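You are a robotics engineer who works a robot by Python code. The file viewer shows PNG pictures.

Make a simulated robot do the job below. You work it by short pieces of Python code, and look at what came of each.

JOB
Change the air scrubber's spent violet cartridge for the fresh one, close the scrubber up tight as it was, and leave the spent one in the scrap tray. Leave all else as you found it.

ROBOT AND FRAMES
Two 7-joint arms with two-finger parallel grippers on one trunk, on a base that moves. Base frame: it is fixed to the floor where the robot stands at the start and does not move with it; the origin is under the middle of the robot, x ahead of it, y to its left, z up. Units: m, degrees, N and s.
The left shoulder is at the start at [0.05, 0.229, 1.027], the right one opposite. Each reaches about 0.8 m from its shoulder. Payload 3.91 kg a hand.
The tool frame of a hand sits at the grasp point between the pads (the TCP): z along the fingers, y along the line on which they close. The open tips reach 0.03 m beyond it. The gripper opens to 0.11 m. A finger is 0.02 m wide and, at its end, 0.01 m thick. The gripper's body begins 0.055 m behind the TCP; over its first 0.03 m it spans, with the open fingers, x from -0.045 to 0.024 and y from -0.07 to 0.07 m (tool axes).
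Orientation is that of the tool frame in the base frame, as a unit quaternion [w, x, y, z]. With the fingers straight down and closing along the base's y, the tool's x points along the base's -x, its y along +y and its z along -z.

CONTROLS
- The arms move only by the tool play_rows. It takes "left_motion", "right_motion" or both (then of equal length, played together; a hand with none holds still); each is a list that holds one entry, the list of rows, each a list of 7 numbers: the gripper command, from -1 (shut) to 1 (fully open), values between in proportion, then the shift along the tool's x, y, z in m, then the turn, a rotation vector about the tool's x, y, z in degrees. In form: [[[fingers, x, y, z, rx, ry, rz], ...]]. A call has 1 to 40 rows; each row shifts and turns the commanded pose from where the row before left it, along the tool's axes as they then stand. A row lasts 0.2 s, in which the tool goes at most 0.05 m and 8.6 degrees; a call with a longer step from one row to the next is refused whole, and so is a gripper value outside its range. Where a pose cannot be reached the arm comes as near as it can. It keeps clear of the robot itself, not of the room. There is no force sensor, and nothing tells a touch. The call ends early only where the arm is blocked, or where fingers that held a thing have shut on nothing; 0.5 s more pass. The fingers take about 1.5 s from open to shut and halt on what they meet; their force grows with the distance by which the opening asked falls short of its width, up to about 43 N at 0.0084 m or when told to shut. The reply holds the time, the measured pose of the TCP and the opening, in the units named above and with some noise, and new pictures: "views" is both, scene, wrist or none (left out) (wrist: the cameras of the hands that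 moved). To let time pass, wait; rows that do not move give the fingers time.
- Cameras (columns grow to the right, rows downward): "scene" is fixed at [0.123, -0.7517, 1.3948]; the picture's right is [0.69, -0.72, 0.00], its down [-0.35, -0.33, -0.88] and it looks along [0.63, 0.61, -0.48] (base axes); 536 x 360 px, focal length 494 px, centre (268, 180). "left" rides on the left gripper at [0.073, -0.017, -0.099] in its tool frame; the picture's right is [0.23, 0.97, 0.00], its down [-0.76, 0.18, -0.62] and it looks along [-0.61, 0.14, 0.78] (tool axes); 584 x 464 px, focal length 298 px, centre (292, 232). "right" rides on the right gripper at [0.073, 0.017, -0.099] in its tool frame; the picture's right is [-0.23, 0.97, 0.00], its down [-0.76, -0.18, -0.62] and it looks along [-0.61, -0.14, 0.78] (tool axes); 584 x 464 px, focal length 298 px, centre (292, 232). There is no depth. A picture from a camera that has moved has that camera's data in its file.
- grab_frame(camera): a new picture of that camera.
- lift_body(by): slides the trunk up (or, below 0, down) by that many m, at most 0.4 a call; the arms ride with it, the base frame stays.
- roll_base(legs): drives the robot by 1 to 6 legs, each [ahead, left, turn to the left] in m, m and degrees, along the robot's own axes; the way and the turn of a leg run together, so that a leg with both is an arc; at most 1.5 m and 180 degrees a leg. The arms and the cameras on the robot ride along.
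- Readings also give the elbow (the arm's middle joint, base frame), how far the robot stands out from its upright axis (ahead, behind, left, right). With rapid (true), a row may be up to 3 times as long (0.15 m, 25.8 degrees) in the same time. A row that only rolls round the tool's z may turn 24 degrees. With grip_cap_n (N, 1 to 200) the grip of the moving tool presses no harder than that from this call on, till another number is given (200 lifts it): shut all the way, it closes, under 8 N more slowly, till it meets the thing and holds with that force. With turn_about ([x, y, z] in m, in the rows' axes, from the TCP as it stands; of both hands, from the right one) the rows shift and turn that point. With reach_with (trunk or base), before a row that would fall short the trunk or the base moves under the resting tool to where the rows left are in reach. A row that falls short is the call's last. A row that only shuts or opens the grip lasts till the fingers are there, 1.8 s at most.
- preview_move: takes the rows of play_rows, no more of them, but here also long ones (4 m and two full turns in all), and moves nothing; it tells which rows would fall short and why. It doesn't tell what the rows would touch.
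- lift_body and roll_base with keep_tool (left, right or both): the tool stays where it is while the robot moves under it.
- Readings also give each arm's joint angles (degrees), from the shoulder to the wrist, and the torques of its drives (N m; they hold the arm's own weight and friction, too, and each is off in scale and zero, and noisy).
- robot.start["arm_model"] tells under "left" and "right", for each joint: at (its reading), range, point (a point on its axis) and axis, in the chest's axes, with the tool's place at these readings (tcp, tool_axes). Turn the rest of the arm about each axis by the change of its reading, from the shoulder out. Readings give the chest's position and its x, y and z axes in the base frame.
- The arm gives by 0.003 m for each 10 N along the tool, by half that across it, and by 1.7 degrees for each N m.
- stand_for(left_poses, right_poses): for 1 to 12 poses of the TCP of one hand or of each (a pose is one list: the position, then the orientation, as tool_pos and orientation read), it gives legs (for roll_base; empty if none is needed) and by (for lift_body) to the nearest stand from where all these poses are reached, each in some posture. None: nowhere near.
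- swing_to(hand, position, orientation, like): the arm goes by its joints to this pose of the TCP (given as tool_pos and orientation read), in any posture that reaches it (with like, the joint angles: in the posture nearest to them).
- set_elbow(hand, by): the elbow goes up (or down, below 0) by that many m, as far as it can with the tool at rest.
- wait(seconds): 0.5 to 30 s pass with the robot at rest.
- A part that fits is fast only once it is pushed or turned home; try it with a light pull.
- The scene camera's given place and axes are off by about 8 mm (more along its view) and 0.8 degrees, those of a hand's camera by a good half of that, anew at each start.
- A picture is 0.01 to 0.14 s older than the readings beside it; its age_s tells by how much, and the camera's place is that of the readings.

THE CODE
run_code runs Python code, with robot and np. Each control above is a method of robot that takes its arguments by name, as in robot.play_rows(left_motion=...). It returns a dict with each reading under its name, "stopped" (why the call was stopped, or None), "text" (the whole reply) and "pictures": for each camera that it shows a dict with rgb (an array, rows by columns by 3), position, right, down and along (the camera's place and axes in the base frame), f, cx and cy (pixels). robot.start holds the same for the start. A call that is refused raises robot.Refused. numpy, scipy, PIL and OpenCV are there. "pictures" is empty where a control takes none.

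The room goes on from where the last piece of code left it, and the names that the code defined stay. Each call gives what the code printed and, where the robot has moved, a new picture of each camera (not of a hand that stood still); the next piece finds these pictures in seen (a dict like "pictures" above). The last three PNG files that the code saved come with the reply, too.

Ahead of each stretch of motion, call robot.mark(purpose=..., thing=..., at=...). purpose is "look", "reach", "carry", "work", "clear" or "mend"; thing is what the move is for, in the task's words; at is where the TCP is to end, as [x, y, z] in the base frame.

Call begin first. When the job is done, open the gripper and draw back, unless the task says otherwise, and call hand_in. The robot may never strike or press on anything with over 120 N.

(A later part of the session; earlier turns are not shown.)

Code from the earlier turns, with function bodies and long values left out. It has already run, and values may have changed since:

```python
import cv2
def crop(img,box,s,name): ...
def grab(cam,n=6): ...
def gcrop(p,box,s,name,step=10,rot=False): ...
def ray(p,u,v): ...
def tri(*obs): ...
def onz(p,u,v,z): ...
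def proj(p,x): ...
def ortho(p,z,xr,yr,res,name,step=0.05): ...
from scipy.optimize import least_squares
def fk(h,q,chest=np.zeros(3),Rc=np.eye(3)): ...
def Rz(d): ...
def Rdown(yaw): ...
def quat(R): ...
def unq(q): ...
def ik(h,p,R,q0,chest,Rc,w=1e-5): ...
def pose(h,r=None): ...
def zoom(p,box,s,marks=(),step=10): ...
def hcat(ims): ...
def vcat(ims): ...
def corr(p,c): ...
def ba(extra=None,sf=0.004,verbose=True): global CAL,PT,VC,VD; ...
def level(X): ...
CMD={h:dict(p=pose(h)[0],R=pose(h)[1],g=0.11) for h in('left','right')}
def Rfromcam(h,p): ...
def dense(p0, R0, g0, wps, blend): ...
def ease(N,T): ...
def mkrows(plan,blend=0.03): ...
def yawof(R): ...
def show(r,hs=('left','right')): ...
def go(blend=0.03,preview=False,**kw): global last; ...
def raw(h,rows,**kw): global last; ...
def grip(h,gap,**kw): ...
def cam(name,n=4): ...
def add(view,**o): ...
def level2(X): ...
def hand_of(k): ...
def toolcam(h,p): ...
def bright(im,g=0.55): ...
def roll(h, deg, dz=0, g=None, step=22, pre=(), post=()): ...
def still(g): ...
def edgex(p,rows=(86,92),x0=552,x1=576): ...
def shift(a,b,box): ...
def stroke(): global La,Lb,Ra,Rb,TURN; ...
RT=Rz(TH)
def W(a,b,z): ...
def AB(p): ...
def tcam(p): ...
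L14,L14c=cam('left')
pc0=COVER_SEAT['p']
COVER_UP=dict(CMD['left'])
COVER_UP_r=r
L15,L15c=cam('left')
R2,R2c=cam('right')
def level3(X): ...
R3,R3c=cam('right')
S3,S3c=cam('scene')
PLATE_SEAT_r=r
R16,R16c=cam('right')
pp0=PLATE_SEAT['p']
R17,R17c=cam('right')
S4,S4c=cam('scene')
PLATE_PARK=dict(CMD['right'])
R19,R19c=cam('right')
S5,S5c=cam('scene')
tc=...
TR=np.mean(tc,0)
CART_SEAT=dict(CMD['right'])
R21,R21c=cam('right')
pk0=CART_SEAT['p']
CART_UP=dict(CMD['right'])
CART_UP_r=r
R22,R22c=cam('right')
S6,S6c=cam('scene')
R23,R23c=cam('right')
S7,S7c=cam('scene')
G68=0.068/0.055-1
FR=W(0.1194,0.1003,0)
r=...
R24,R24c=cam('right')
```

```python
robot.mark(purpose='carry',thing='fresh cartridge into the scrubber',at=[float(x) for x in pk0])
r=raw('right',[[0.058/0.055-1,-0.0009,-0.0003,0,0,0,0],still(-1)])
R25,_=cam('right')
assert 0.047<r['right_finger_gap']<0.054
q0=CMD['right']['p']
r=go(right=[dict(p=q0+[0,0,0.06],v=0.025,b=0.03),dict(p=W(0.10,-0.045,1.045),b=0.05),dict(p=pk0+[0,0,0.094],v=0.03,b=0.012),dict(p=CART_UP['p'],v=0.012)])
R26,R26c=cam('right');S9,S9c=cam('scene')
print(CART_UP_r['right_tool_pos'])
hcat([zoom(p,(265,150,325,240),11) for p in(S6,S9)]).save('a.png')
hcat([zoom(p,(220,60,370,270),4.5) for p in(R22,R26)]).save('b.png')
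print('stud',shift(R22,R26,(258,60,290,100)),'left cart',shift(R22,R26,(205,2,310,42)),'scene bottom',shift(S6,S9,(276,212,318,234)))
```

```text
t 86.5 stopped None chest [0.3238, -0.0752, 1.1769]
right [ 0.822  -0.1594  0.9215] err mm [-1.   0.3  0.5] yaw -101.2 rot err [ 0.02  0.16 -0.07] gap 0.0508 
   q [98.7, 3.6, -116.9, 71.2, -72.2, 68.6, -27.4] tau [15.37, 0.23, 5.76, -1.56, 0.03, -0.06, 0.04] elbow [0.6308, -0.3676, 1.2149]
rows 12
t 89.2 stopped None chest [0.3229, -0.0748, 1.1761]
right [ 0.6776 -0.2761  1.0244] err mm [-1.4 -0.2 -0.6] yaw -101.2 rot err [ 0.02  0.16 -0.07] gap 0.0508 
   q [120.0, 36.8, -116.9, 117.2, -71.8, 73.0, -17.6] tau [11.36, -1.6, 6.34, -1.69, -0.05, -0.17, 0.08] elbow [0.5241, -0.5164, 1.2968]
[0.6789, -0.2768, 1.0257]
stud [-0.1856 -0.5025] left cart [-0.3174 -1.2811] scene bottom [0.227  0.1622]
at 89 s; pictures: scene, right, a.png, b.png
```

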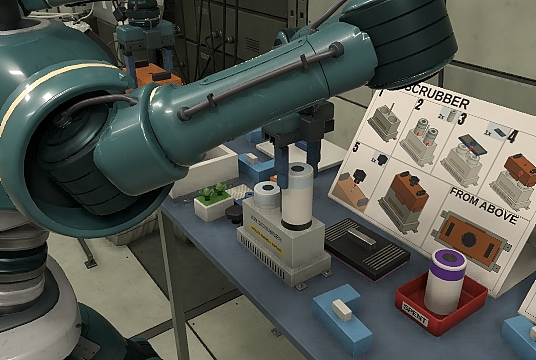

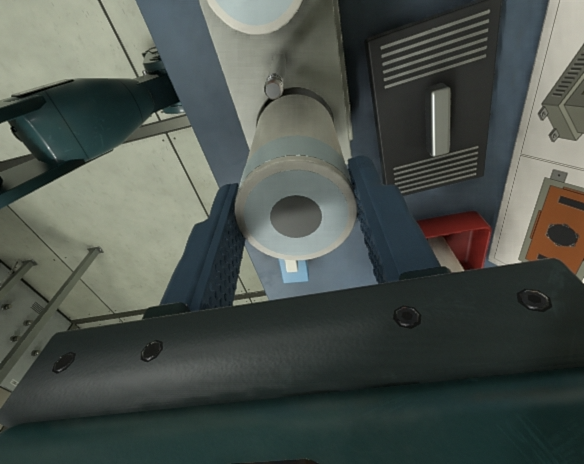

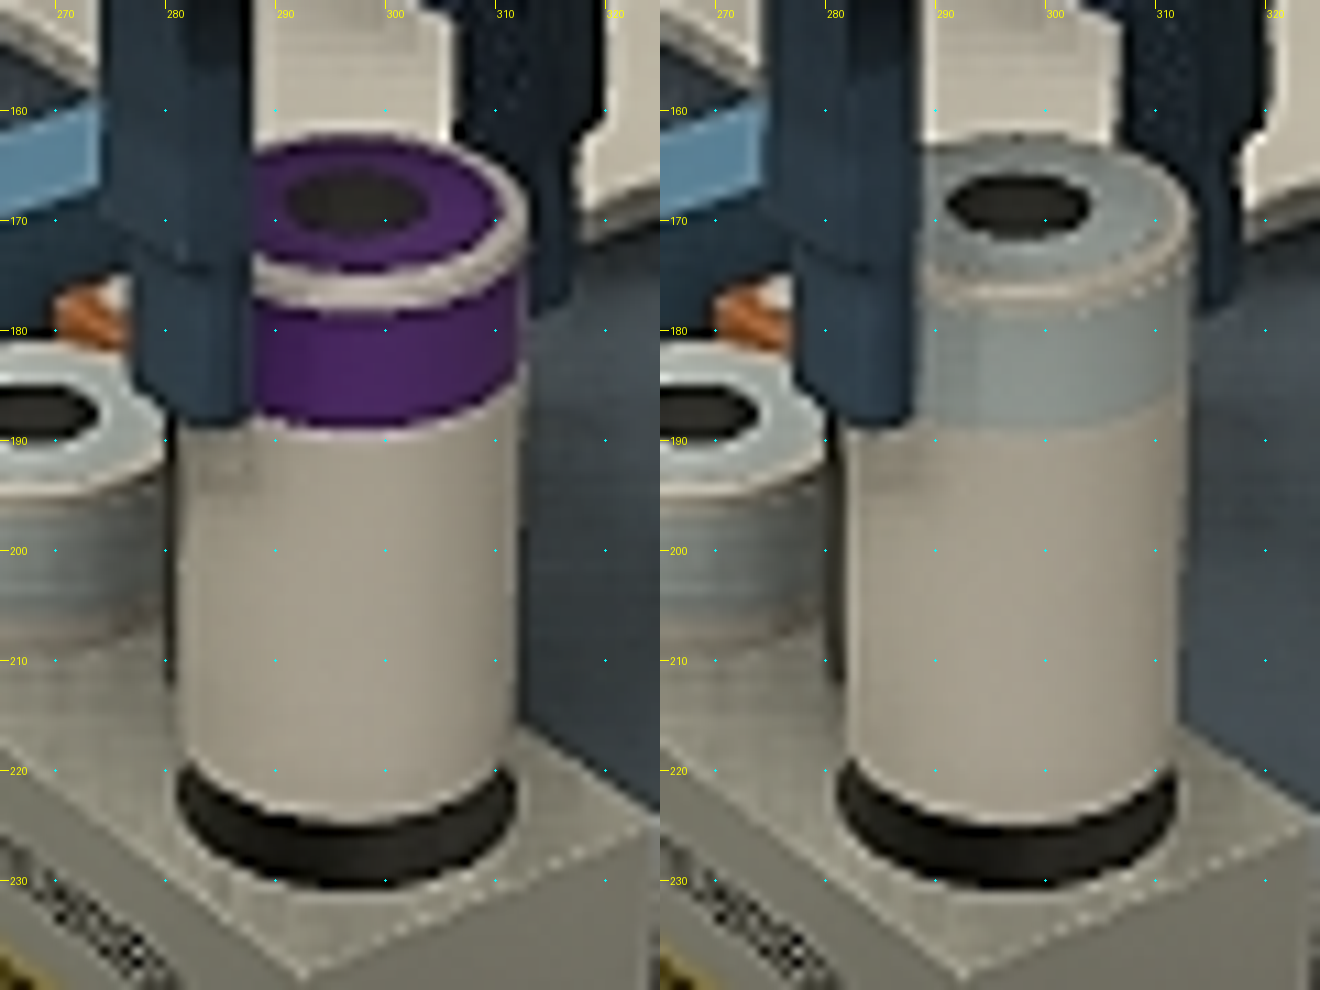

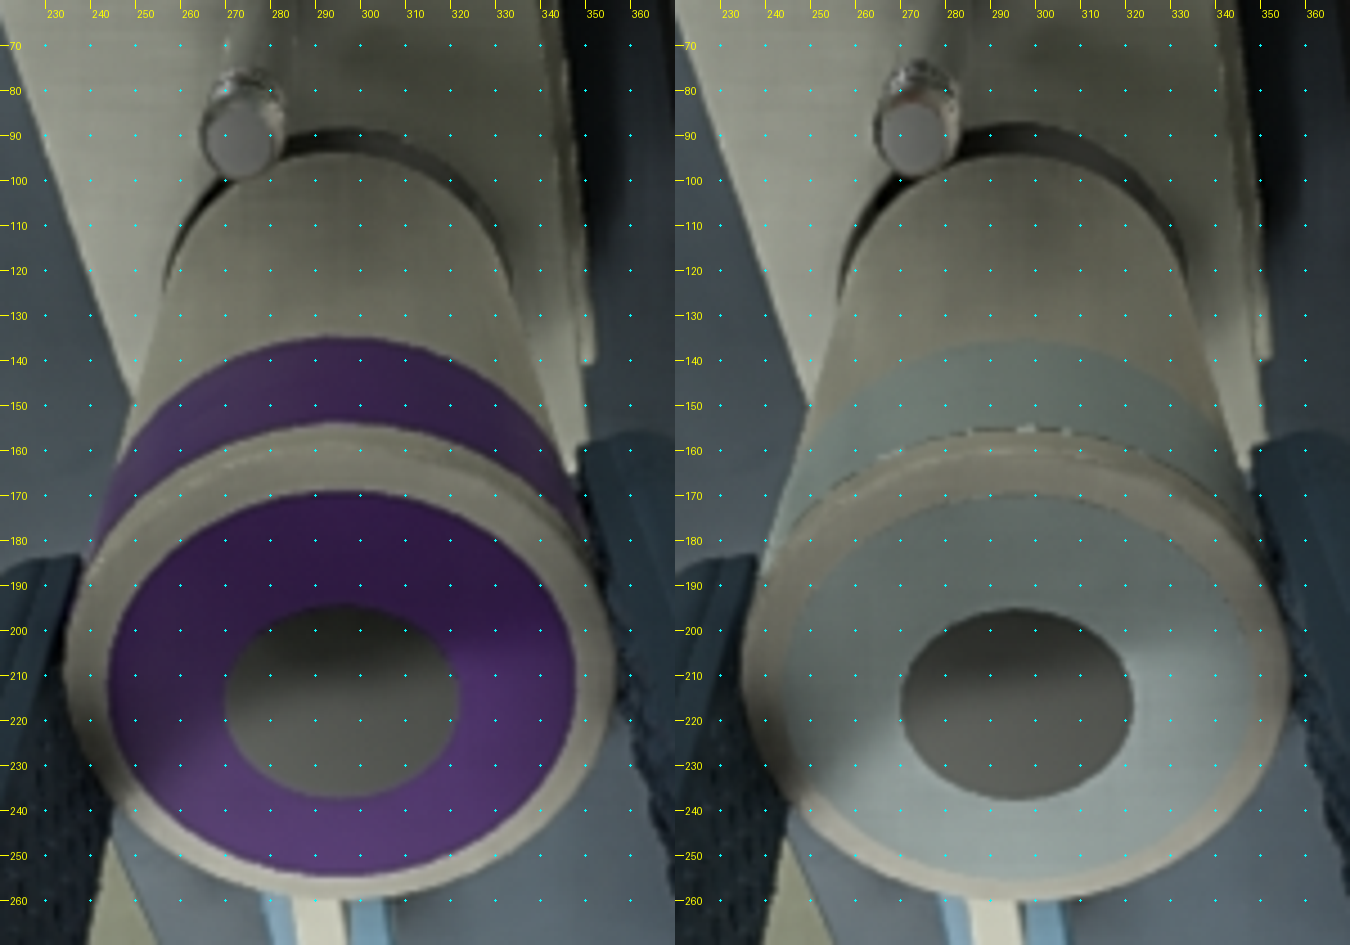

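```python
pk=pk0+RT@np.array([0,0.0006,0])
r=go(right=[dict(p=pk+[0,0,0.069],v=0.008,b=0),dict(p=pk+[0,0,0.057],v=0.008)])
assert not r['stopped'] and r['right_tool_pos'][2]-CMD['right']['p'][2]<0.003
r=go(right=[dict(p=pk+[0,0,0.008],v=0.016,b=0),dict(p=pk+[0,0,-0.002],v=0.007)])
R27,R27c=cam('right');S10,S10c=cam('scene')
hcat([zoom(p,(250,170,330,240),8) for p in(S5,S10)]).save('a.png')
print(shift(R26,R27,(262,185,340,250)))
```

```text
rows 4
t 90.3 stopped None chest [0.3229, -0.0749, 1.1762]
right [ 0.6789 -0.2763  1.0074] err mm [-0.2 -1.  -0.6] yaw -101.1 rot err [-0.07  0.09  0.  ] gap 0.0508 
   q [118.0, 36.4, -118.0, 117.5, -74.2, 71.2, -16.7] tau [11.84, -1.46, 6.43, -1.77, -0.02, -0.15, 0.07] elbow [0.5281, -0.5195, 1.2914]
rows 6
t 91.7 stopped None chest [0.3226, -0.0748, 1.1763]
right [ 0.6796 -0.2751  0.951 ] err mm [0.5 0.2 2. ] yaw -101.3 rot err [-0.16  0.02 -0.16] gap 0.0508 
   q [111.2, 34.9, -121.6, 117.2, -82.2, 65.7, -13.8] tau [9.94, -0.71, 4.84, -0.29, -0.12, -0.11, 0.01] elbow [0.5458, -0.5149, 1.2591]
[-0.0551  0.0391]
at 92 s; pictures: scene, right, a.png
```

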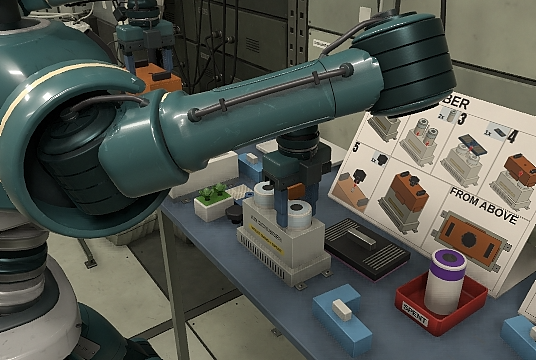

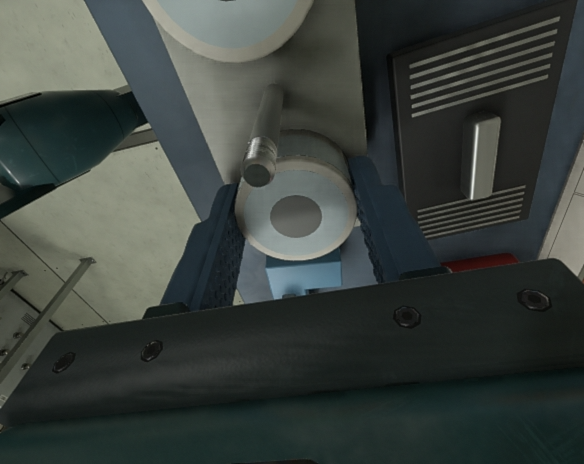

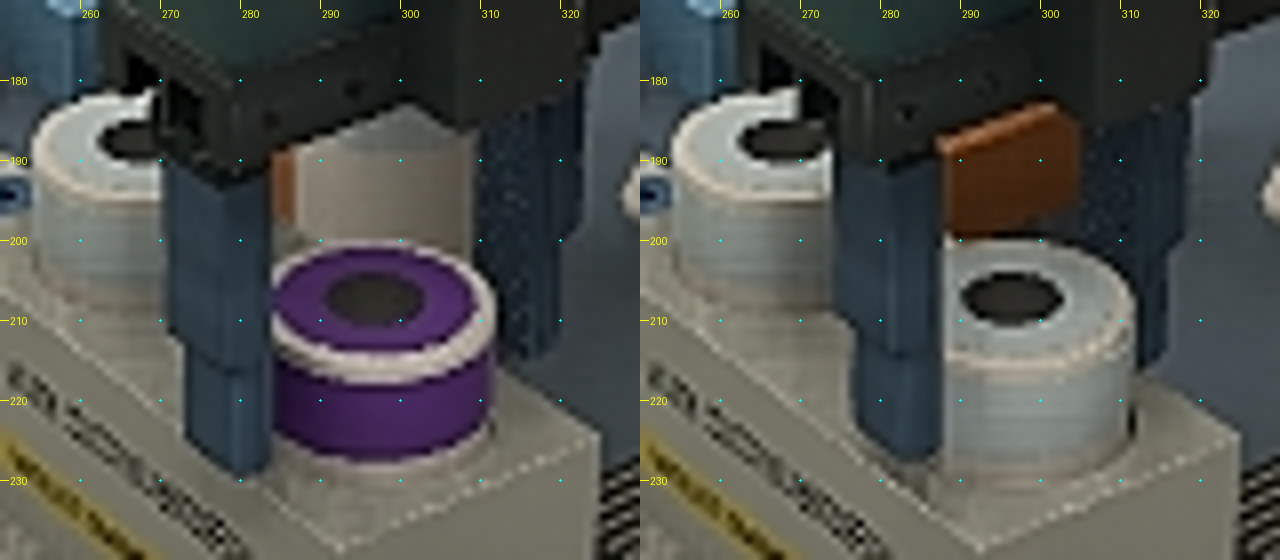

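```python
robot.mark(purpose='clear',thing='fresh cartridge',at=[float(pk[0]),float(pk[1]),1.0])
r=raw('right',[[G68,-0.0004,0,-0.002,0,0,0],still(G68)])
assert r['right_finger_gap']>0.064
pq=PLATE_PARK['p']
robot.mark(purpose='reach',thing='hold-down plate',at=[float(x) for x in pq])
q0=CMD['right']['p']
r=go(right=[dict(p=q0+[0,0,0.03],v=0.02,b=0),dict(p=[q0[0],q0[1],1.035],b=0.025),dict(p=[pq[0],pq[1],1.035],g=0.05,b=0.06),dict(p=pq+[0,0,0.03],g=0.036,b=0),dict(p=pq,v=0.014)])
R28,R28c=cam('right');S11,S11c=cam('scene')
print(shift(R19,R28,(200,40,330,140)),shift(R16,R28,(200,40,330,140)),shift(R16,R28,(275,225,325,275)))
hcat([ortho(toolcam('right',p),0.0188,(-.033,.033),(-.033,.033),0.0001,None,0.01) for p in(R16,R28)]).save('a.png')
hcat([zoom(p,(240,165,330,245),7.5) for p in(S4,S11)]).save('b.png')
```

```text
t 92.2 stopped None chest [0.3229, -0.0749, 1.1761]
right [ 0.6797 -0.2751  0.9505] err mm [ 0.7  0.6 -0.5] yaw -101.3 rot err [-0.16  0.02 -0.16] gap 0.0678 
   q [111.2, 34.9, -121.6, 117.2, -82.3, 65.7, -13.8] tau [12.16, -0.43, 6.14, -0.41, 0.05, -0.03, 0.05] elbow [0.5437, -0.5158, 1.2634]
rows 16
t 95.9 stopped None chest [0.3229, -0.0757, 1.1785]
right [ 0.7777 -0.0548  0.86  ] err mm [-0.3  0.6  0.5] yaw -101.2 rot err [-0.02 -0.16 -0.07] gap 0.0359 
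   q [92.6, -11.3, -120.0, 67.6, -75.1, 63.1, -14.8] tau [14.11, 0.16, 5.44, -1.22, -0.03, -0.15, 0.07] elbow [0.6395, -0.2898, 1.1819]
Traceback (most recent call last):
  File "code45", line 10, in <module>
    print(shift(R19,R28,(200,40,330,140)),shift(R16,R28,(200,40,330,140)),shift(R16,R28,(275,225,325,275)))
                                          ~~~~~^^^^^^^^^^^^^^^^^^^^^^^^^^
  File "code20", line 5, in shift
    cc,W=cv2.findTransformECC(T,B,W,cv2.MOTION_TRANSLATION,(3,200,1e-6),None,1)
         ~~~~~~~~~~~~~~~~~~~~^^^^^^^^^^^^^^^^^^^^^^^^^^^^^^^^^^^^^^^^^^^^^^^^^^
cv2.error: OpenCV(4.12.0) /io/opencv/modules/video/src/ecc.cpp:589: error: (-7:Iterations do not converge) The algorithm stopped before its convergence. The correlation is going to be minimized. Images may be uncorrelated or non-overlapped in function 'findTransformECC'
at 96 s; pictures: scene, right
```

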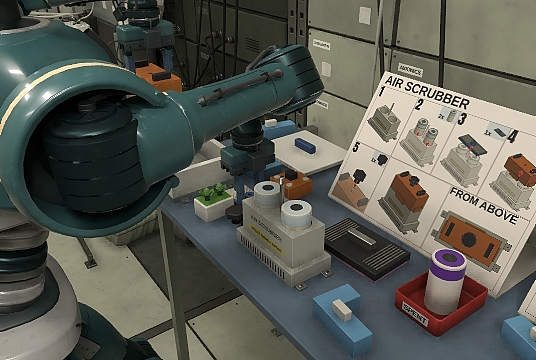

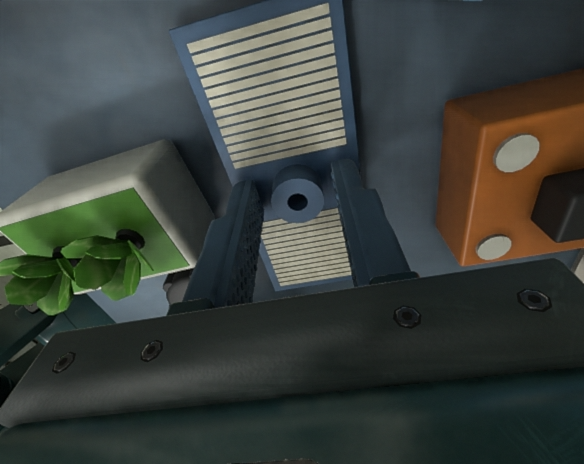

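```python
hcat([ortho(toolcam('right',p),0.0188,(-.033,.033),(-.033,.033),0.0001,None,0.01) for p in(R16,R28)]).save('a.png')
hcat([zoom(p,(240,165,330,245),7.5) for p in(S4,S11)]).save('b.png')
def corners(p,pts,w=4):
    g=cv2.cvtColor(p['rgb'],cv2.COLOR_RGB2GRAY).astype(np.float32)
    c=np.array(pts,np.float32).reshape(-1,1,2)-0.5
    return cv2.cornerSubPix(g,c,(w,w),(-1,-1),(3,50,0.001)).reshape(-1,2)+0.5
def plate_in_hand(p,z=0.0318):
    res=0.0001;im=np.array(ortho(toolcam('right',p),z,(0.008,.075),(-.031,.031),res,None,1)).astype(float)
    m=((im[...,0]-im[...,2])>-8).astype(np.uint8);m=cv2.morphologyEx(m,cv2.MORPH_CLOSE,np.ones((21,3),np.uint8))
    n,lab,st,ce=cv2.connectedComponentsWithStats(m);k=1+np.argmax(st[1:,4]);M=lab==k
    rr=np.where(M.sum(1)>400)[0][15:-15];cen=np.array([np.where(M[i])[0].mean() for i in rr]);sl=np.polyfit(rr,cen,1)[0]
    return np.round([(0.075-ce[k][1]*res)*1000,(0.031-ce[k][0]*res)*1000,np.degrees(sl),np.median(M.sum(1)[rr])*res*1000],2)
for p in(R3,R16,R17,R19,R28):print(plate_in_hand(p))
```

```text
[44.48  0.83  0.13 52.9 ]
[44.29  1.    0.21 52.9 ]
[44.1   1.07  0.19 52.8 ]
[44.1   1.26  0.18 52.6 ]
[43.25  1.63  0.07 53.  ]
at 96 s; pictures: a.png, b.png
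```

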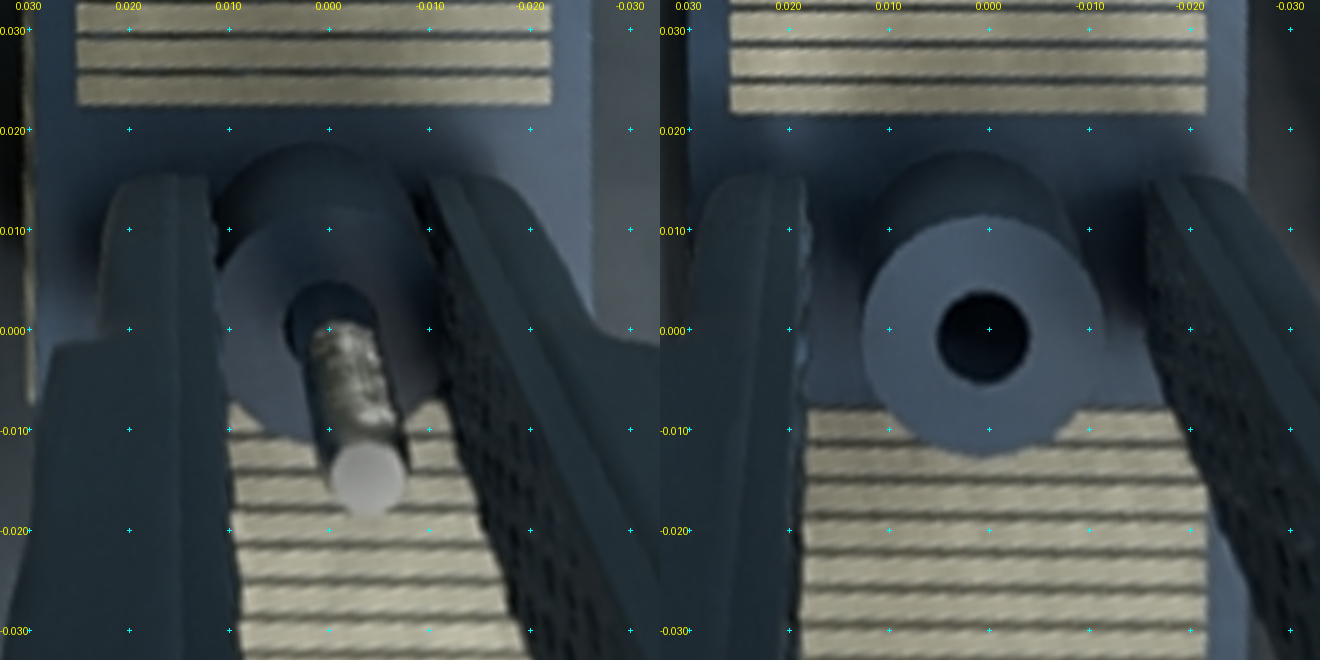

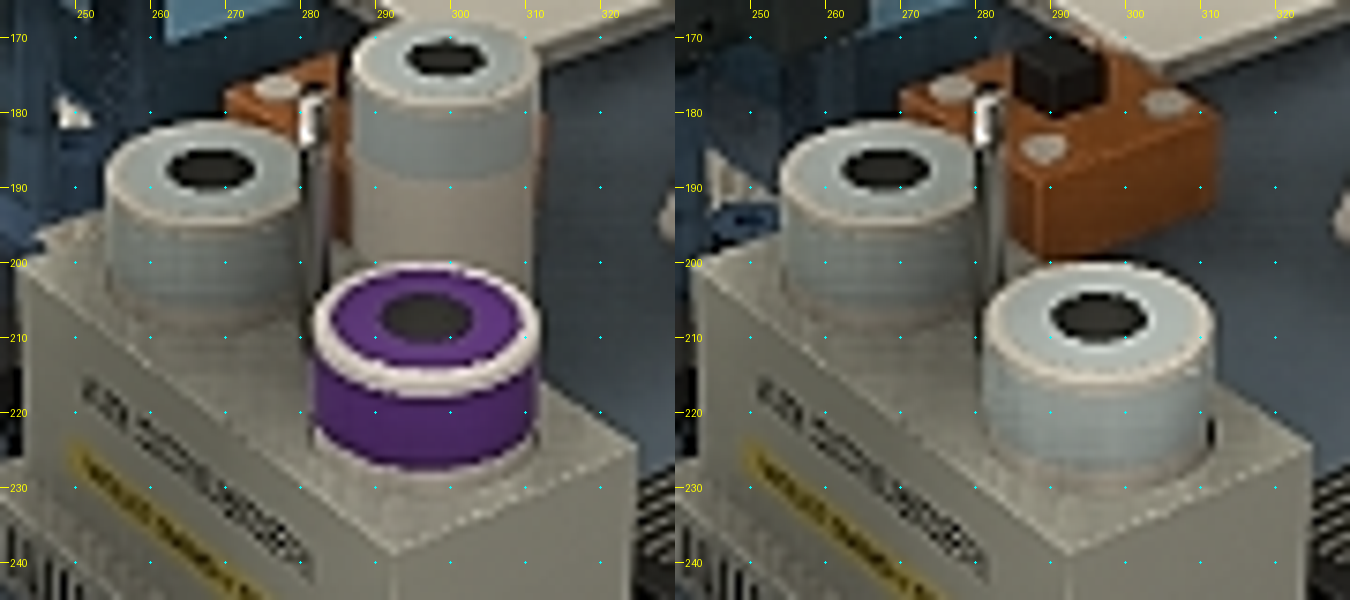

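```python
robot.mark(purpose='carry',thing='hold-down plate back onto the stud',at=[float(x) for x in pp0])
r=raw('right',[[0.03/0.055-1,-0.001,0.0006,0,0,0,0],still(-1)])
R29,_=cam('right');print(plate_in_hand(R29))
assert 0.019<r['right_finger_gap']<0.026
q0=CMD['right']['p']
r=go(right=[dict(p=q0+[0,0,0.04],v=0.02,b=0),dict(p=[q0[0],q0[1],1.055],b=0.04),dict(p=[pp0[0],pp0[1],1.055],b=0.015),dict(p=pp0+[0,0,0.048],v=0.012)])
R30,R30c=cam('right');S12,S12c=cam('scene');print(plate_in_hand(R30))
hcat([zoom(p,(360,20,584,300),3,step=20) for p in(R16,R30)]).save('a.png')
zoom(S12,(235,135,335,245),10).save('b.png')
```

```text
t 96.6 stopped None chest [0.3228, -0.0757, 1.1785]
right [ 0.7784 -0.0562  0.8599] err mm [0.  0.3 0.4] yaw -101.2 rot err [-0.02 -0.16 -0.07] gap 0.0223 
   q [92.4, -11.0, -119.9, 67.5, -75.0, 63.1, -15.2] tau [14.25, 0.12, 5.27, -1.27, -0.08, -0.19, 0.09] elbow [0.6393, -0.2922, 1.1819]
[43.32  1.03  0.15 53.  ]
rows 14
t 99.9 stopped None chest [0.3244, -0.0748, 1.1783]
right [ 0.6871 -0.2337  1.034 ] err mm [0.6 0.5 1.2] yaw -101.2 rot err [-0.02 -0.16 -0.07] gap 0.0223 
   q [118.7, 29.5, -113.6, 113.9, -70.0, 72.9, -13.3] tau [11.4, -0.53, 6.02, -1.8, 0.01, -0.13, 0.05] elbow [0.5499, -0.4889, 1.3052]
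[43.57  0.94  0.52 53.  ]
at 100 s; pictures: scene, right, a.png, b.png
```

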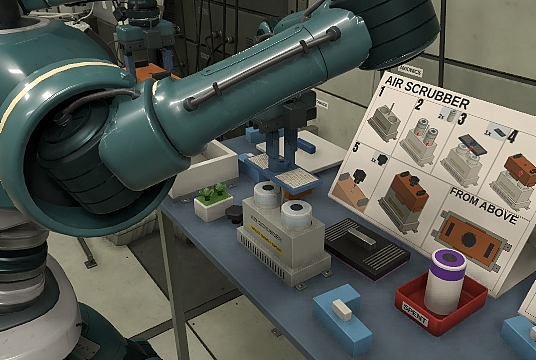

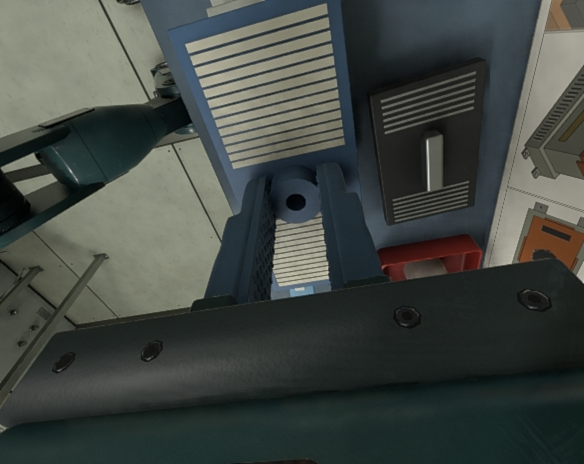

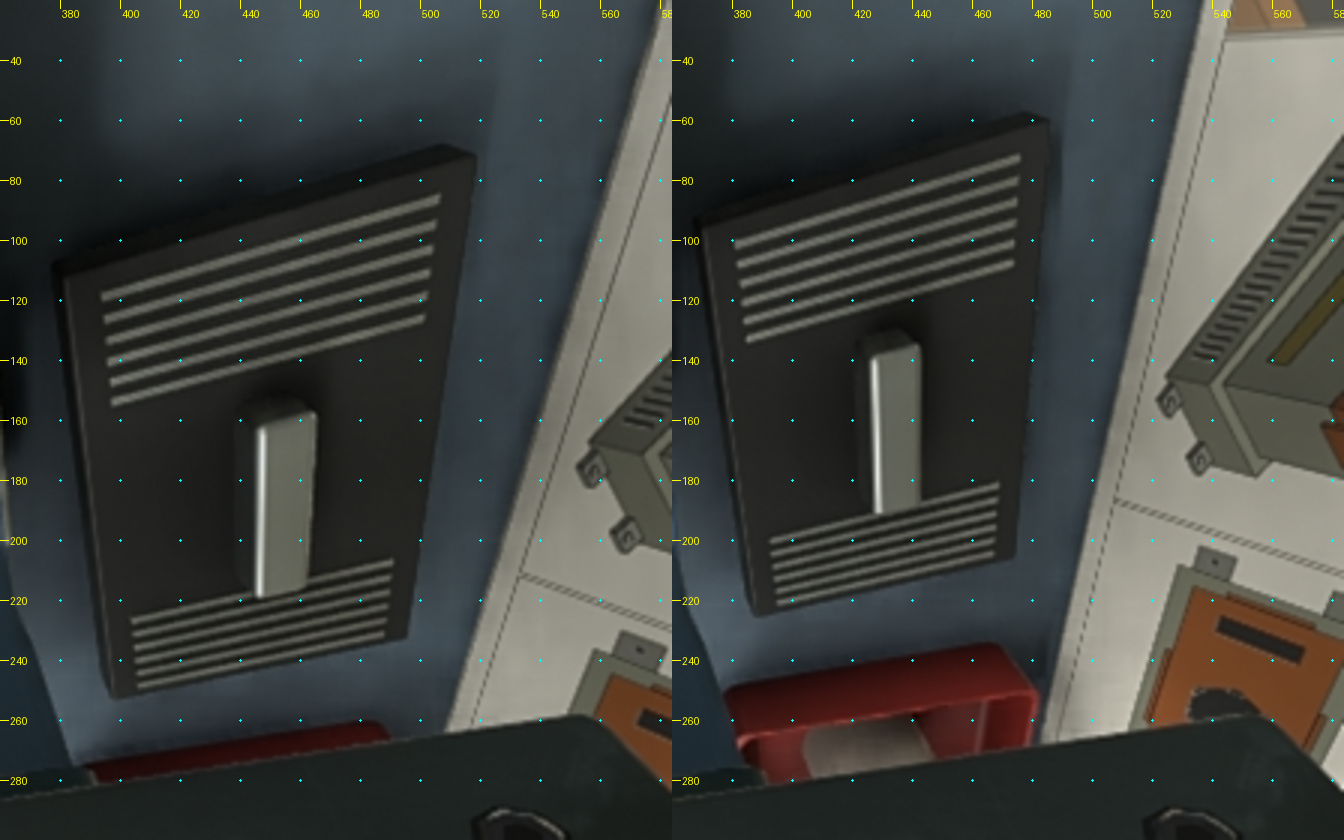

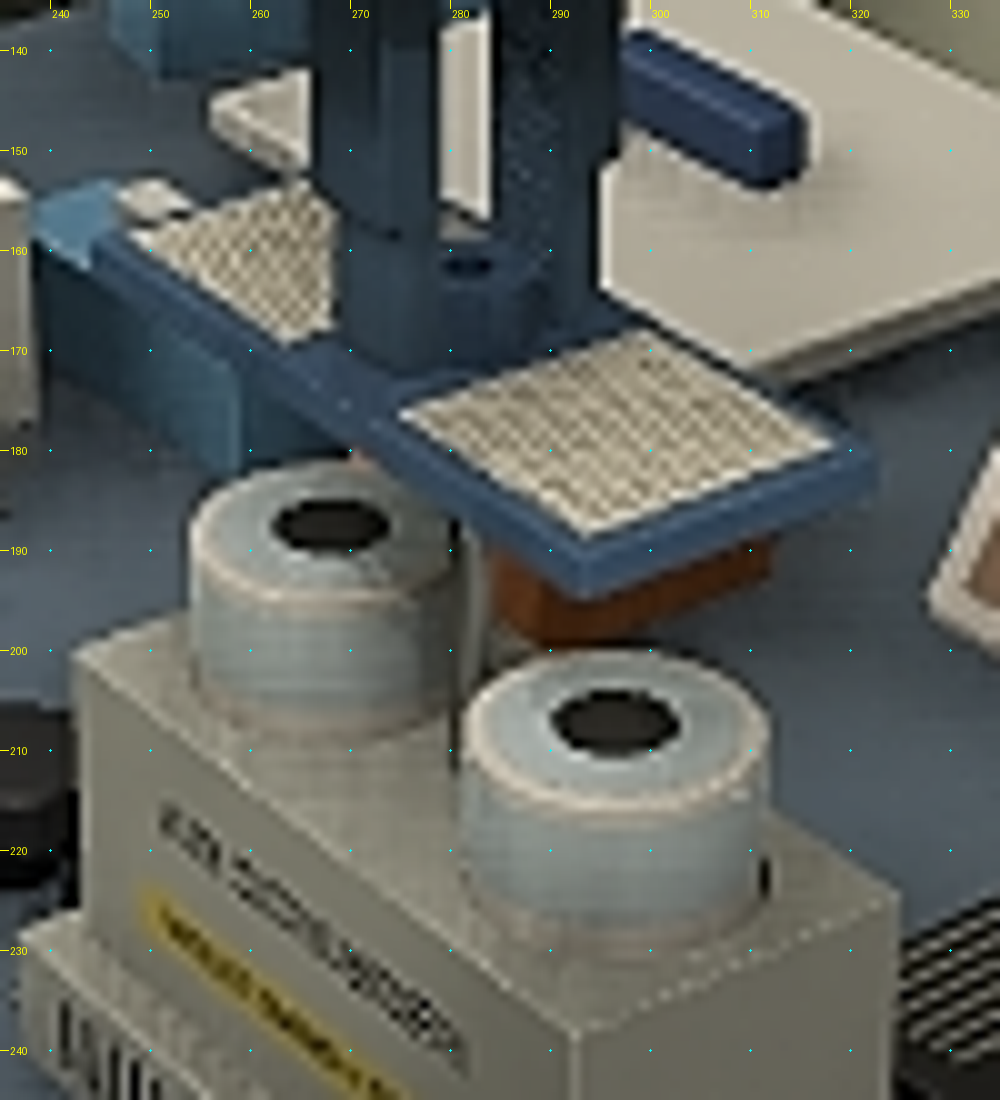

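```python
def gray(p,s=0.8):return cv2.GaussianBlur(cv2.cvtColor(p['rgb'],cv2.COLOR_RGB2GRAY).astype(np.float32),(0,0),s)
from scipy.ndimage import map_coordinates
def samp(g,uv):return map_coordinates(g,[uv[:,1]-.5,uv[:,0]-.5],order=1,mode='nearest',output=np.float64)
def relmove(ref,cur,pts,d0):
    g0=gray(ref);g1=gray(cur);a=samp(g0,proj(ref,pts))
    def f(x):return samp(g1,proj(ref,pts-x[:3]/1000))*x[3]+x[4]-a
    s=least_squares(f,np.r_[np.array(d0)*1000+0.01,1,0.1],diff_step=None,loss='soft_l1',f_scale=5)
    return (RT.T@s.x[:3]).round(2),round(float(np.std(s.fun)),1)
A_,B_,C_=PT['blkBR'],PT['blkFR'],PT['blkBL']
lid=np.array([A_+(B_-A_)*u+(C_-A_)*v for u in np.linspace(0.01,0.99,80) for v in np.r_[np.linspace(0.01,0.15,30),np.linspace(0.76,0.99,50)]])
print(relmove(R16c,R30,lid,[0,0,0.048]),relmove(R16c,R3,lid,[0,0,0]),relmove(R16c,R2,lid[(np.arange(len(lid))%80)>=30],[0,0,0.035]))
print(AB(PLATE_SEAT_r['right_tool_pos']),AB(r['right_tool_pos']))
hcat([bright(ortho(toolcam('right',p),0.0188,(-.033,.033),(-.033,.033),0.0001,None,0.01)) for p in(R16,R30)]).save('a.png')
hcat([ortho(toolcam('right',p),0.0318,(-.08,.08),(-.035,.035),0.00014,None,0.01) for p in(R16,R30)]).save('b.png')
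```

```text
(array([-1.5 ,  0.44, 50.5 ]), 4.1) (array([-1.18, -0.48,  1.14]), 2.8) (array([-1.05,  1.3 , 35.65]), 3.0)
[-0.001  -0.0007  0.9846] [0.0001 0.0005 1.034 ]
at 100 s; pictures: a.png, b.png
```

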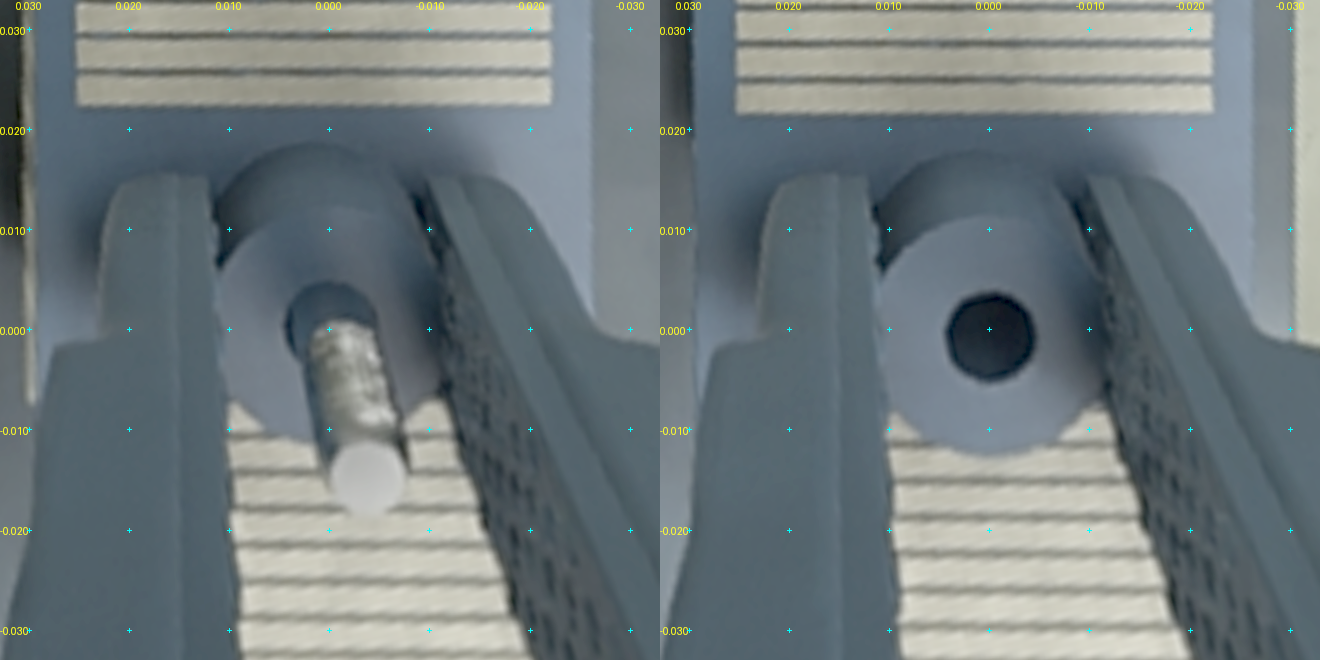

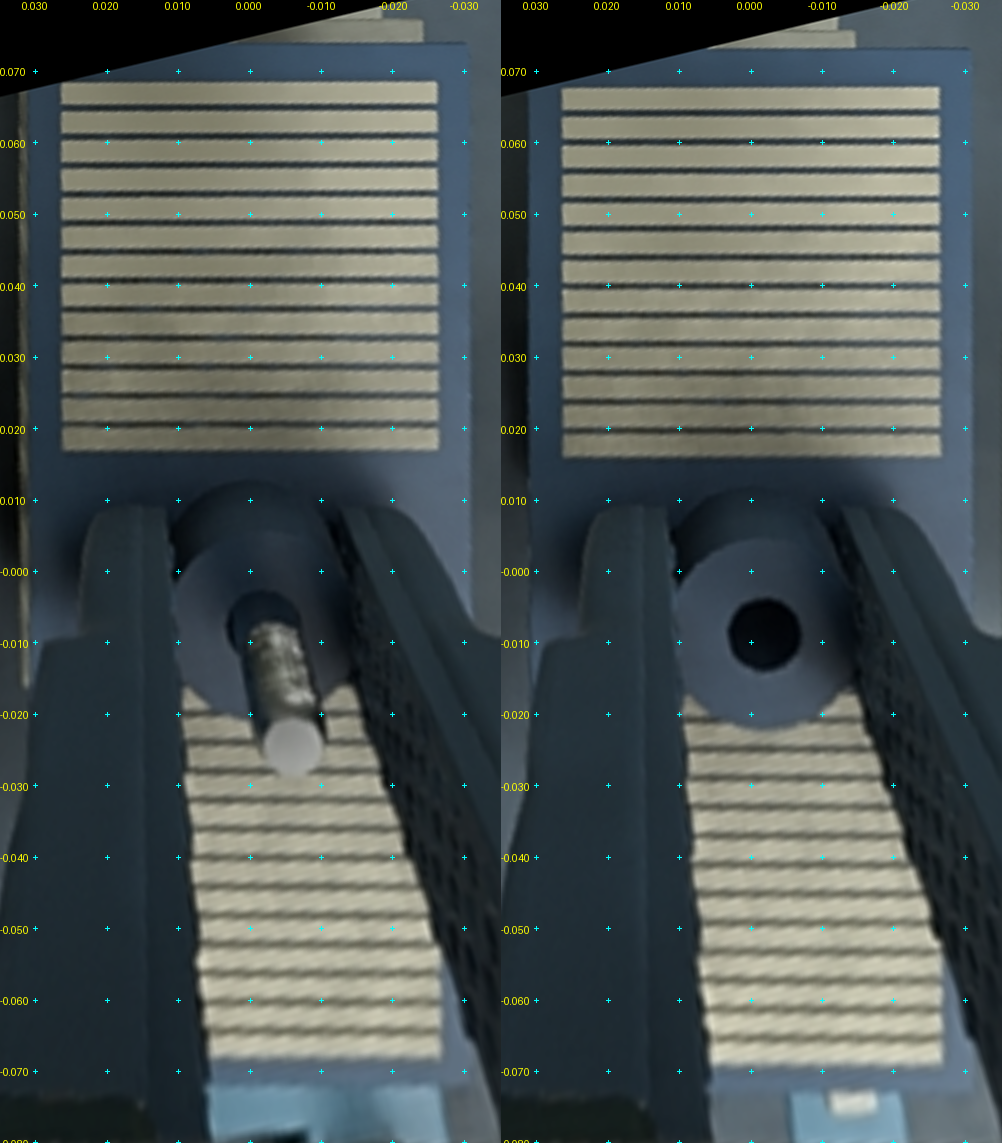

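```python
r=go(right=[dict(p=pp0+[0,0,0.034],v=0.007)])
assert not r['stopped'] and r['right_tool_pos'][2]-CMD['right']['p'][2]<0.003
r=go(right=[dict(p=pp0+[0,0,-0.002],v=0.011)])
R31,R31c=cam('right');S13,S13c=cam('scene');print(plate_in_hand(R31),relmove(R16c,R31,lid,[0,0,0]))
hcat([zoom(p,(240,165,330,245),7.5) for p in(S3,S13)]).save('b.png')
```

```text
rows 4
t 101.2 stopped None chest [0.3244, -0.0748, 1.1783]
right [ 0.6866 -0.2355  1.0181] err mm [ 0.1 -1.3 -0.7] yaw -101.2 rot err [-0.02 -0.16 -0.07] gap 0.0223 
   q [117.2, 29.3, -114.6, 114.3, -72.0, 71.5, -12.5] tau [11.35, -0.89, 6.25, -2.01, 0.07, -0.07, 0.05] elbow [0.5539, -0.4895, 1.2971]
rows 5
t 102.6 stopped None chest [0.3243, -0.0747, 1.1783]
right [ 0.6866 -0.2334  0.9842] err mm [0.1 0.8 1.4] yaw -101.2 rot err [ 0.06 -0.25 -0.07] gap 0.0223 
   q [113.4, 28.4, -117.0, 114.7, -76.8, 68.0, -10.7] tau [11.03, -0.08, 4.77, -0.26, 0.13, 0.1, 0.1] elbow [0.5644, -0.4861, 1.2839]
[43.72  0.88  0.31 53.  ] (array([-1.59,  0.32, -0.3 ]), 2.2)
at 103 s; pictures: scene, right, b.png
```

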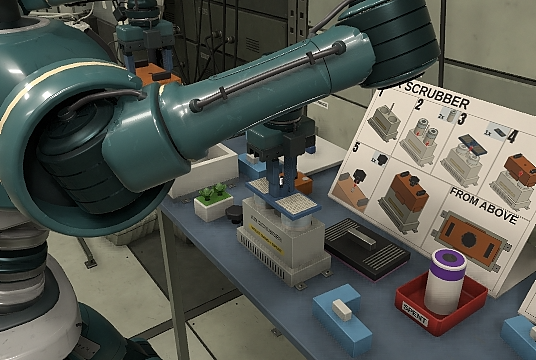

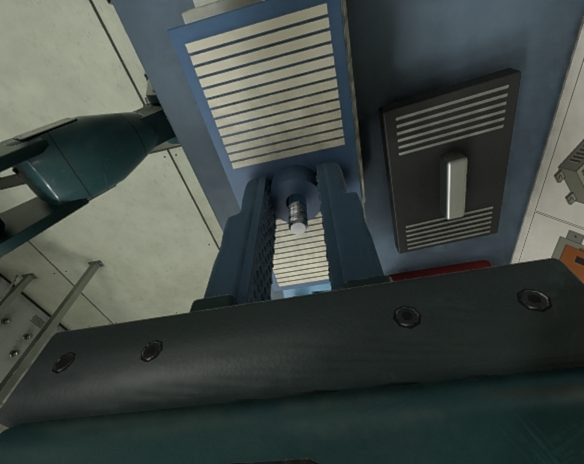

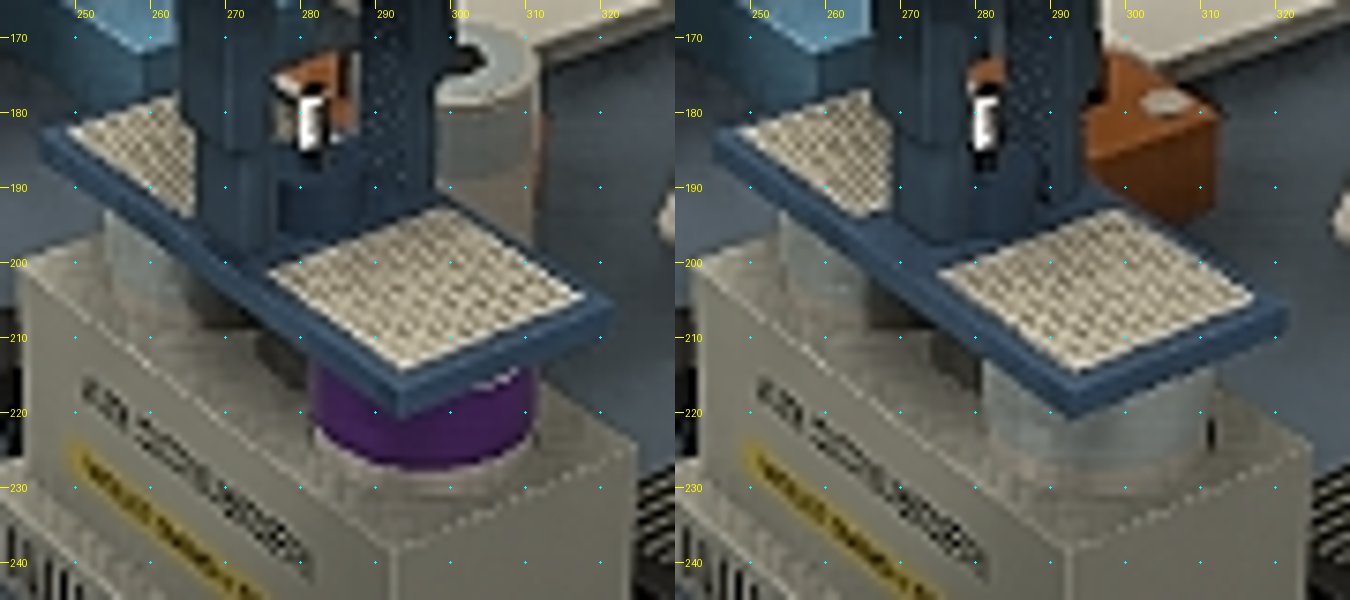

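```python
REST=W(0.09,-0.30,1.12)
robot.mark(purpose='clear',thing='hold-down plate',at=[float(x) for x in REST])
G36=0.036/0.055-1
r=raw('right',[[G36,0,0,-0.0018,0,0,0],still(G36)])
R32,_=cam('right');print(plate_in_hand(R32))
assert r['right_finger_gap']>0.033 and abs(plate_in_hand(R32)[2])<1.0
robot.mark(purpose='carry',thing='scrubber cover back onto the scrubber (right hand draws back)',at=[float(x) for x in pc0])
q0=CMD['right']['p']
pl=dict(right=[dict(p=q0+[0,0,0.03],v=0.02,b=0),dict(p=q0+[0,0,0.075],b=0.03),dict(p=REST,g=0.07)],left=[dict(p=COVER_UP['p'],v=0.035)])
rows,ps=mkrows(pl);print([round(float(np.linalg.norm((a['p']-b['p'])[:2])),2) for a,b in zip(ps['left'],ps['right'])])
go(preview=True,**pl)
```

```text
t 103.1 stopped None chest [0.3244, -0.0748, 1.1782]
right [ 0.6857 -0.2338  0.9855] err mm [-0.8  0.4  0.9] yaw -101.2 rot err [-0.02 -0.16 -0.07] gap 0.0359 
   q [113.5, 28.4, -116.9, 114.7, -76.7, 68.1, -10.7] tau [12.45, 0.06, 6.21, -1.19, 0.08, 0.0, 0.01] elbow [0.5606, -0.4858, 1.2797]
[43.88  1.15  0.31 52.8 ]
[0.41, 0.38, 0.35, 0.32, 0.32, 0.32, 0.32, 0.32, 0.32, 0.32, 0.31, 0.31, 0.31, 0.31]
14 every row is in reach
at 103 s; pictures: scene, right
```

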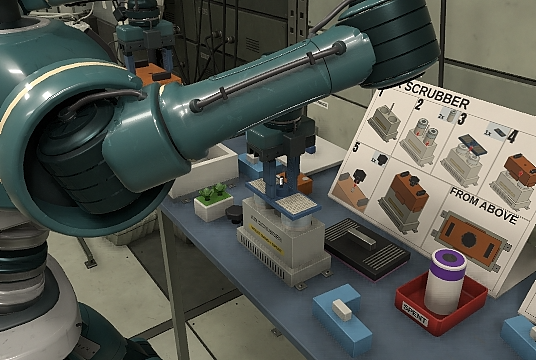

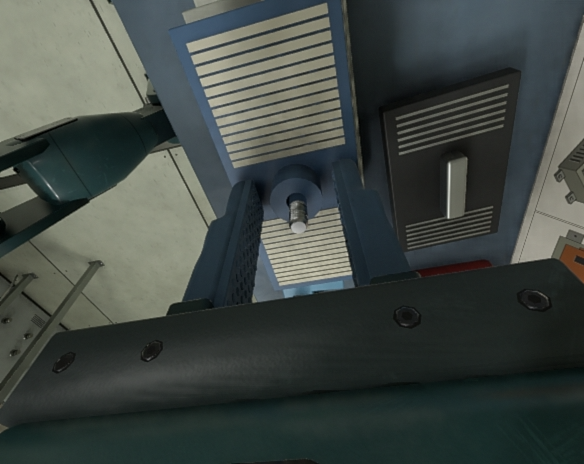

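```python
r=go(**pl)
L17,L17c=cam('left');S14,S14c=cam('scene')
print(COVER_UP_r['left_tool_pos'])
for n,b in dict(cover=(275,15,445,115),hole=(285,205,320,235),card=(440,165,560,265),edge=(150,150,205,185)).items():
    try:print(n,shift(L15,L17,b))
    except Exception as e:print(n,'fail')
S=VC['S0'];zz=0.914+0.1
mk=[proj(S,W(a,b,z)) for a,b in[(-.036,-.078),(.036,-.078),(-.036,.078)] for z in(zz,zz+0.0585)]
zoom(S14,(225,100,345,250),8,mk).save('a.png')
```

```text
rows 14
t 106.5 stopped None chest [0.3244, -0.0748, 1.178]
left [ 0.6868 -0.2353  1.0785] err mm [ 0.4 -1.2  2.5] yaw -101.1 rot err [ 0.07 -0.09  0.  ] gap 0.072 
   q [121.0, -2.7, -107.5, 86.2, -56.8, 75.8, 169.4] tau [13.53, 4.07, 6.16, -2.93, 0.05, 0.01, 0.13] elbow [0.6731, 0.0569, 1.3304]
right [ 0.7176 -0.5467  1.1216] err mm [ 0.2 -0.7  1.6] yaw -101.0 rot err [0.18 0.15 0.09] gap 0.0688 
   q [126.7, 60.0, -117.4, 85.9, -72.7, 96.4, -67.1] tau [10.9, -5.73, 6.48, -1.13, -0.04, -0.12, 0.1] elbow [0.4206, -0.5914, 1.2696]
[0.686, -0.2352, 1.0759]
cover [ 0.0957 -0.5049]
hole [ 0.1187 -0.19  ]
card [-0.4602 -0.9084]
edge [ 0.1371 -0.0763]
at 107 s; pictures: scene, right, left, a.png
```

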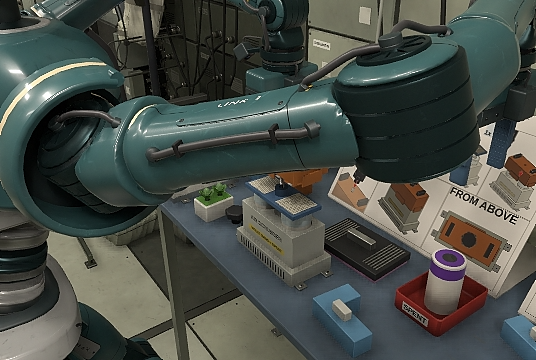

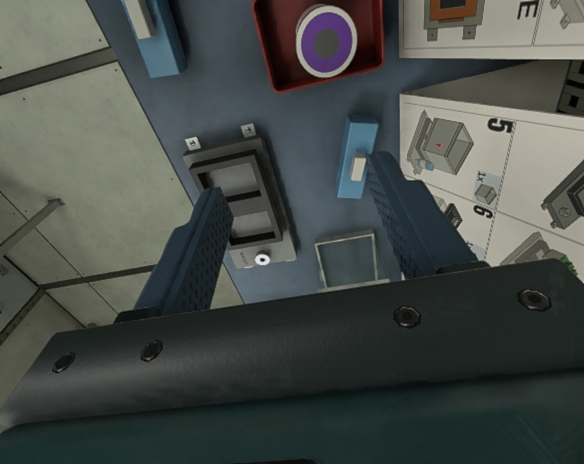

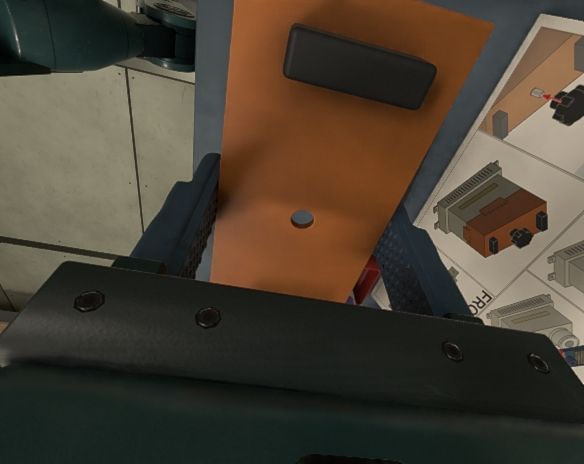

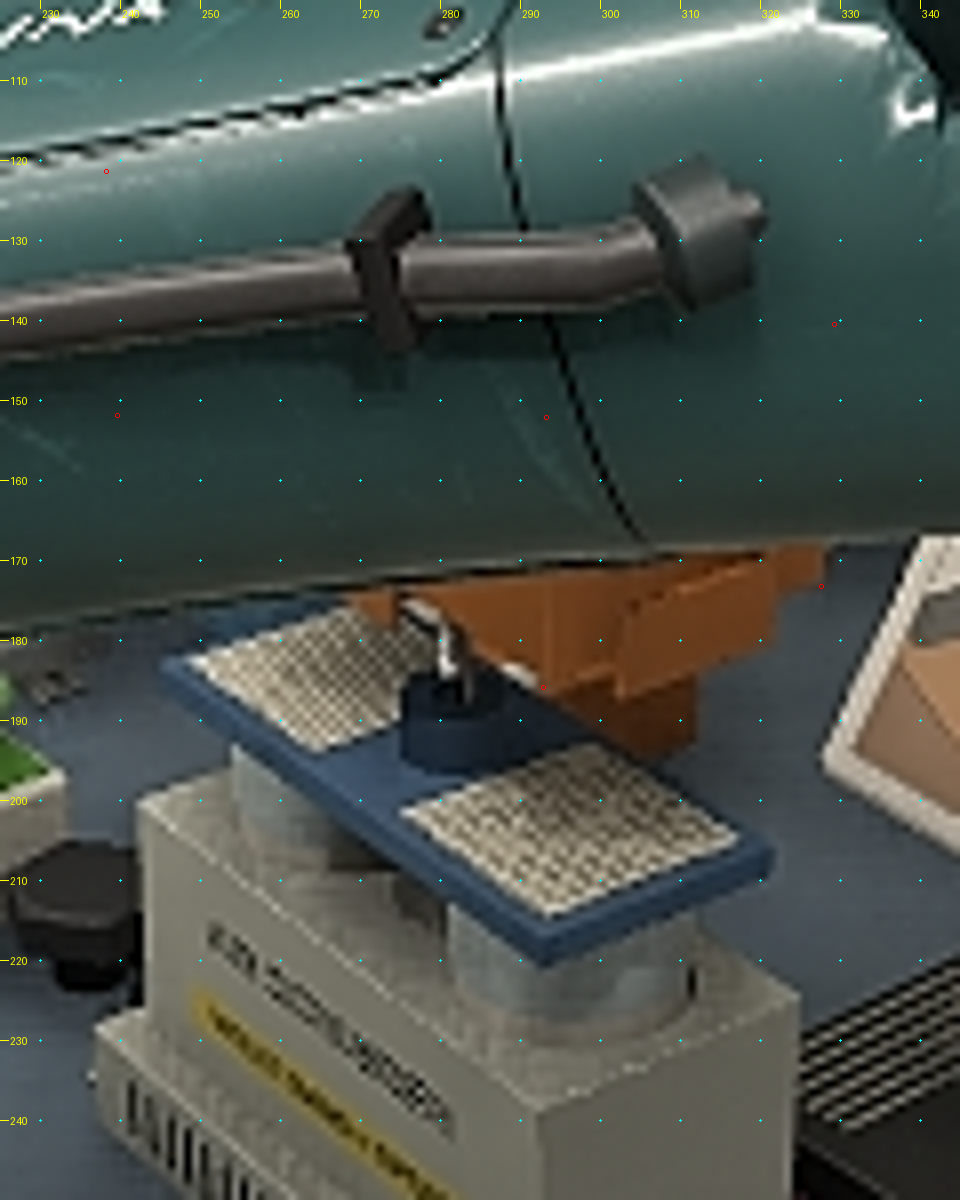

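```python
def oedges(p,row):
    a=p['rgb'][row-2:row+3].astype(float).mean(0);d=(a[:,0]-a[:,2])/(a[:,0]+a[:,2]+1);t=0.2
    c=300 if row>140 else 262
    i=c
    while d[i]>t:i-=1
    l=i+(t-d[i])/(d[i+1]-d[i])+.5
    i=c if row>140 else 445
    while d[i]>t:i+=1
    return round(l,2),round(i-(t-d[i])/(d[i-1]-d[i])+.5,2)
for p in(L14,L15,L17):print([oedges(p,row) for row in(35,60,145)])
for b in[(285,205,320,235),(278,18,320,85),(400,55,445,115)]:
    try:print(shift(L15,L17,b),shift(L14,L17,b))
    except:print('fail')
hcat([zoom(p,(440,0,510,60),6) for p in(L14,L15,L17)]).save('a.png')
```

```text
[(np.float64(230.82), np.float64(490.71)), (np.float64(228.58), np.float64(476.83)), (np.float64(221.62), np.float64(431.7))]
[(np.float64(230.62), np.float64(489.47)), (np.float64(228.4), np.float64(476.88)), (np.float64(221.8), np.float64(431.78))]
[(np.float64(230.75), np.float64(490.05)), (np.float64(228.56), np.float64(476.59)), (np.float64(221.85), np.float64(431.43))]
fail
[ 0.0916 -0.2954] [-0.0017 -0.5279]
[ 0.2597 -0.2497] [ 0.678  -0.1742]
at 107 s; pictures: a.png
```

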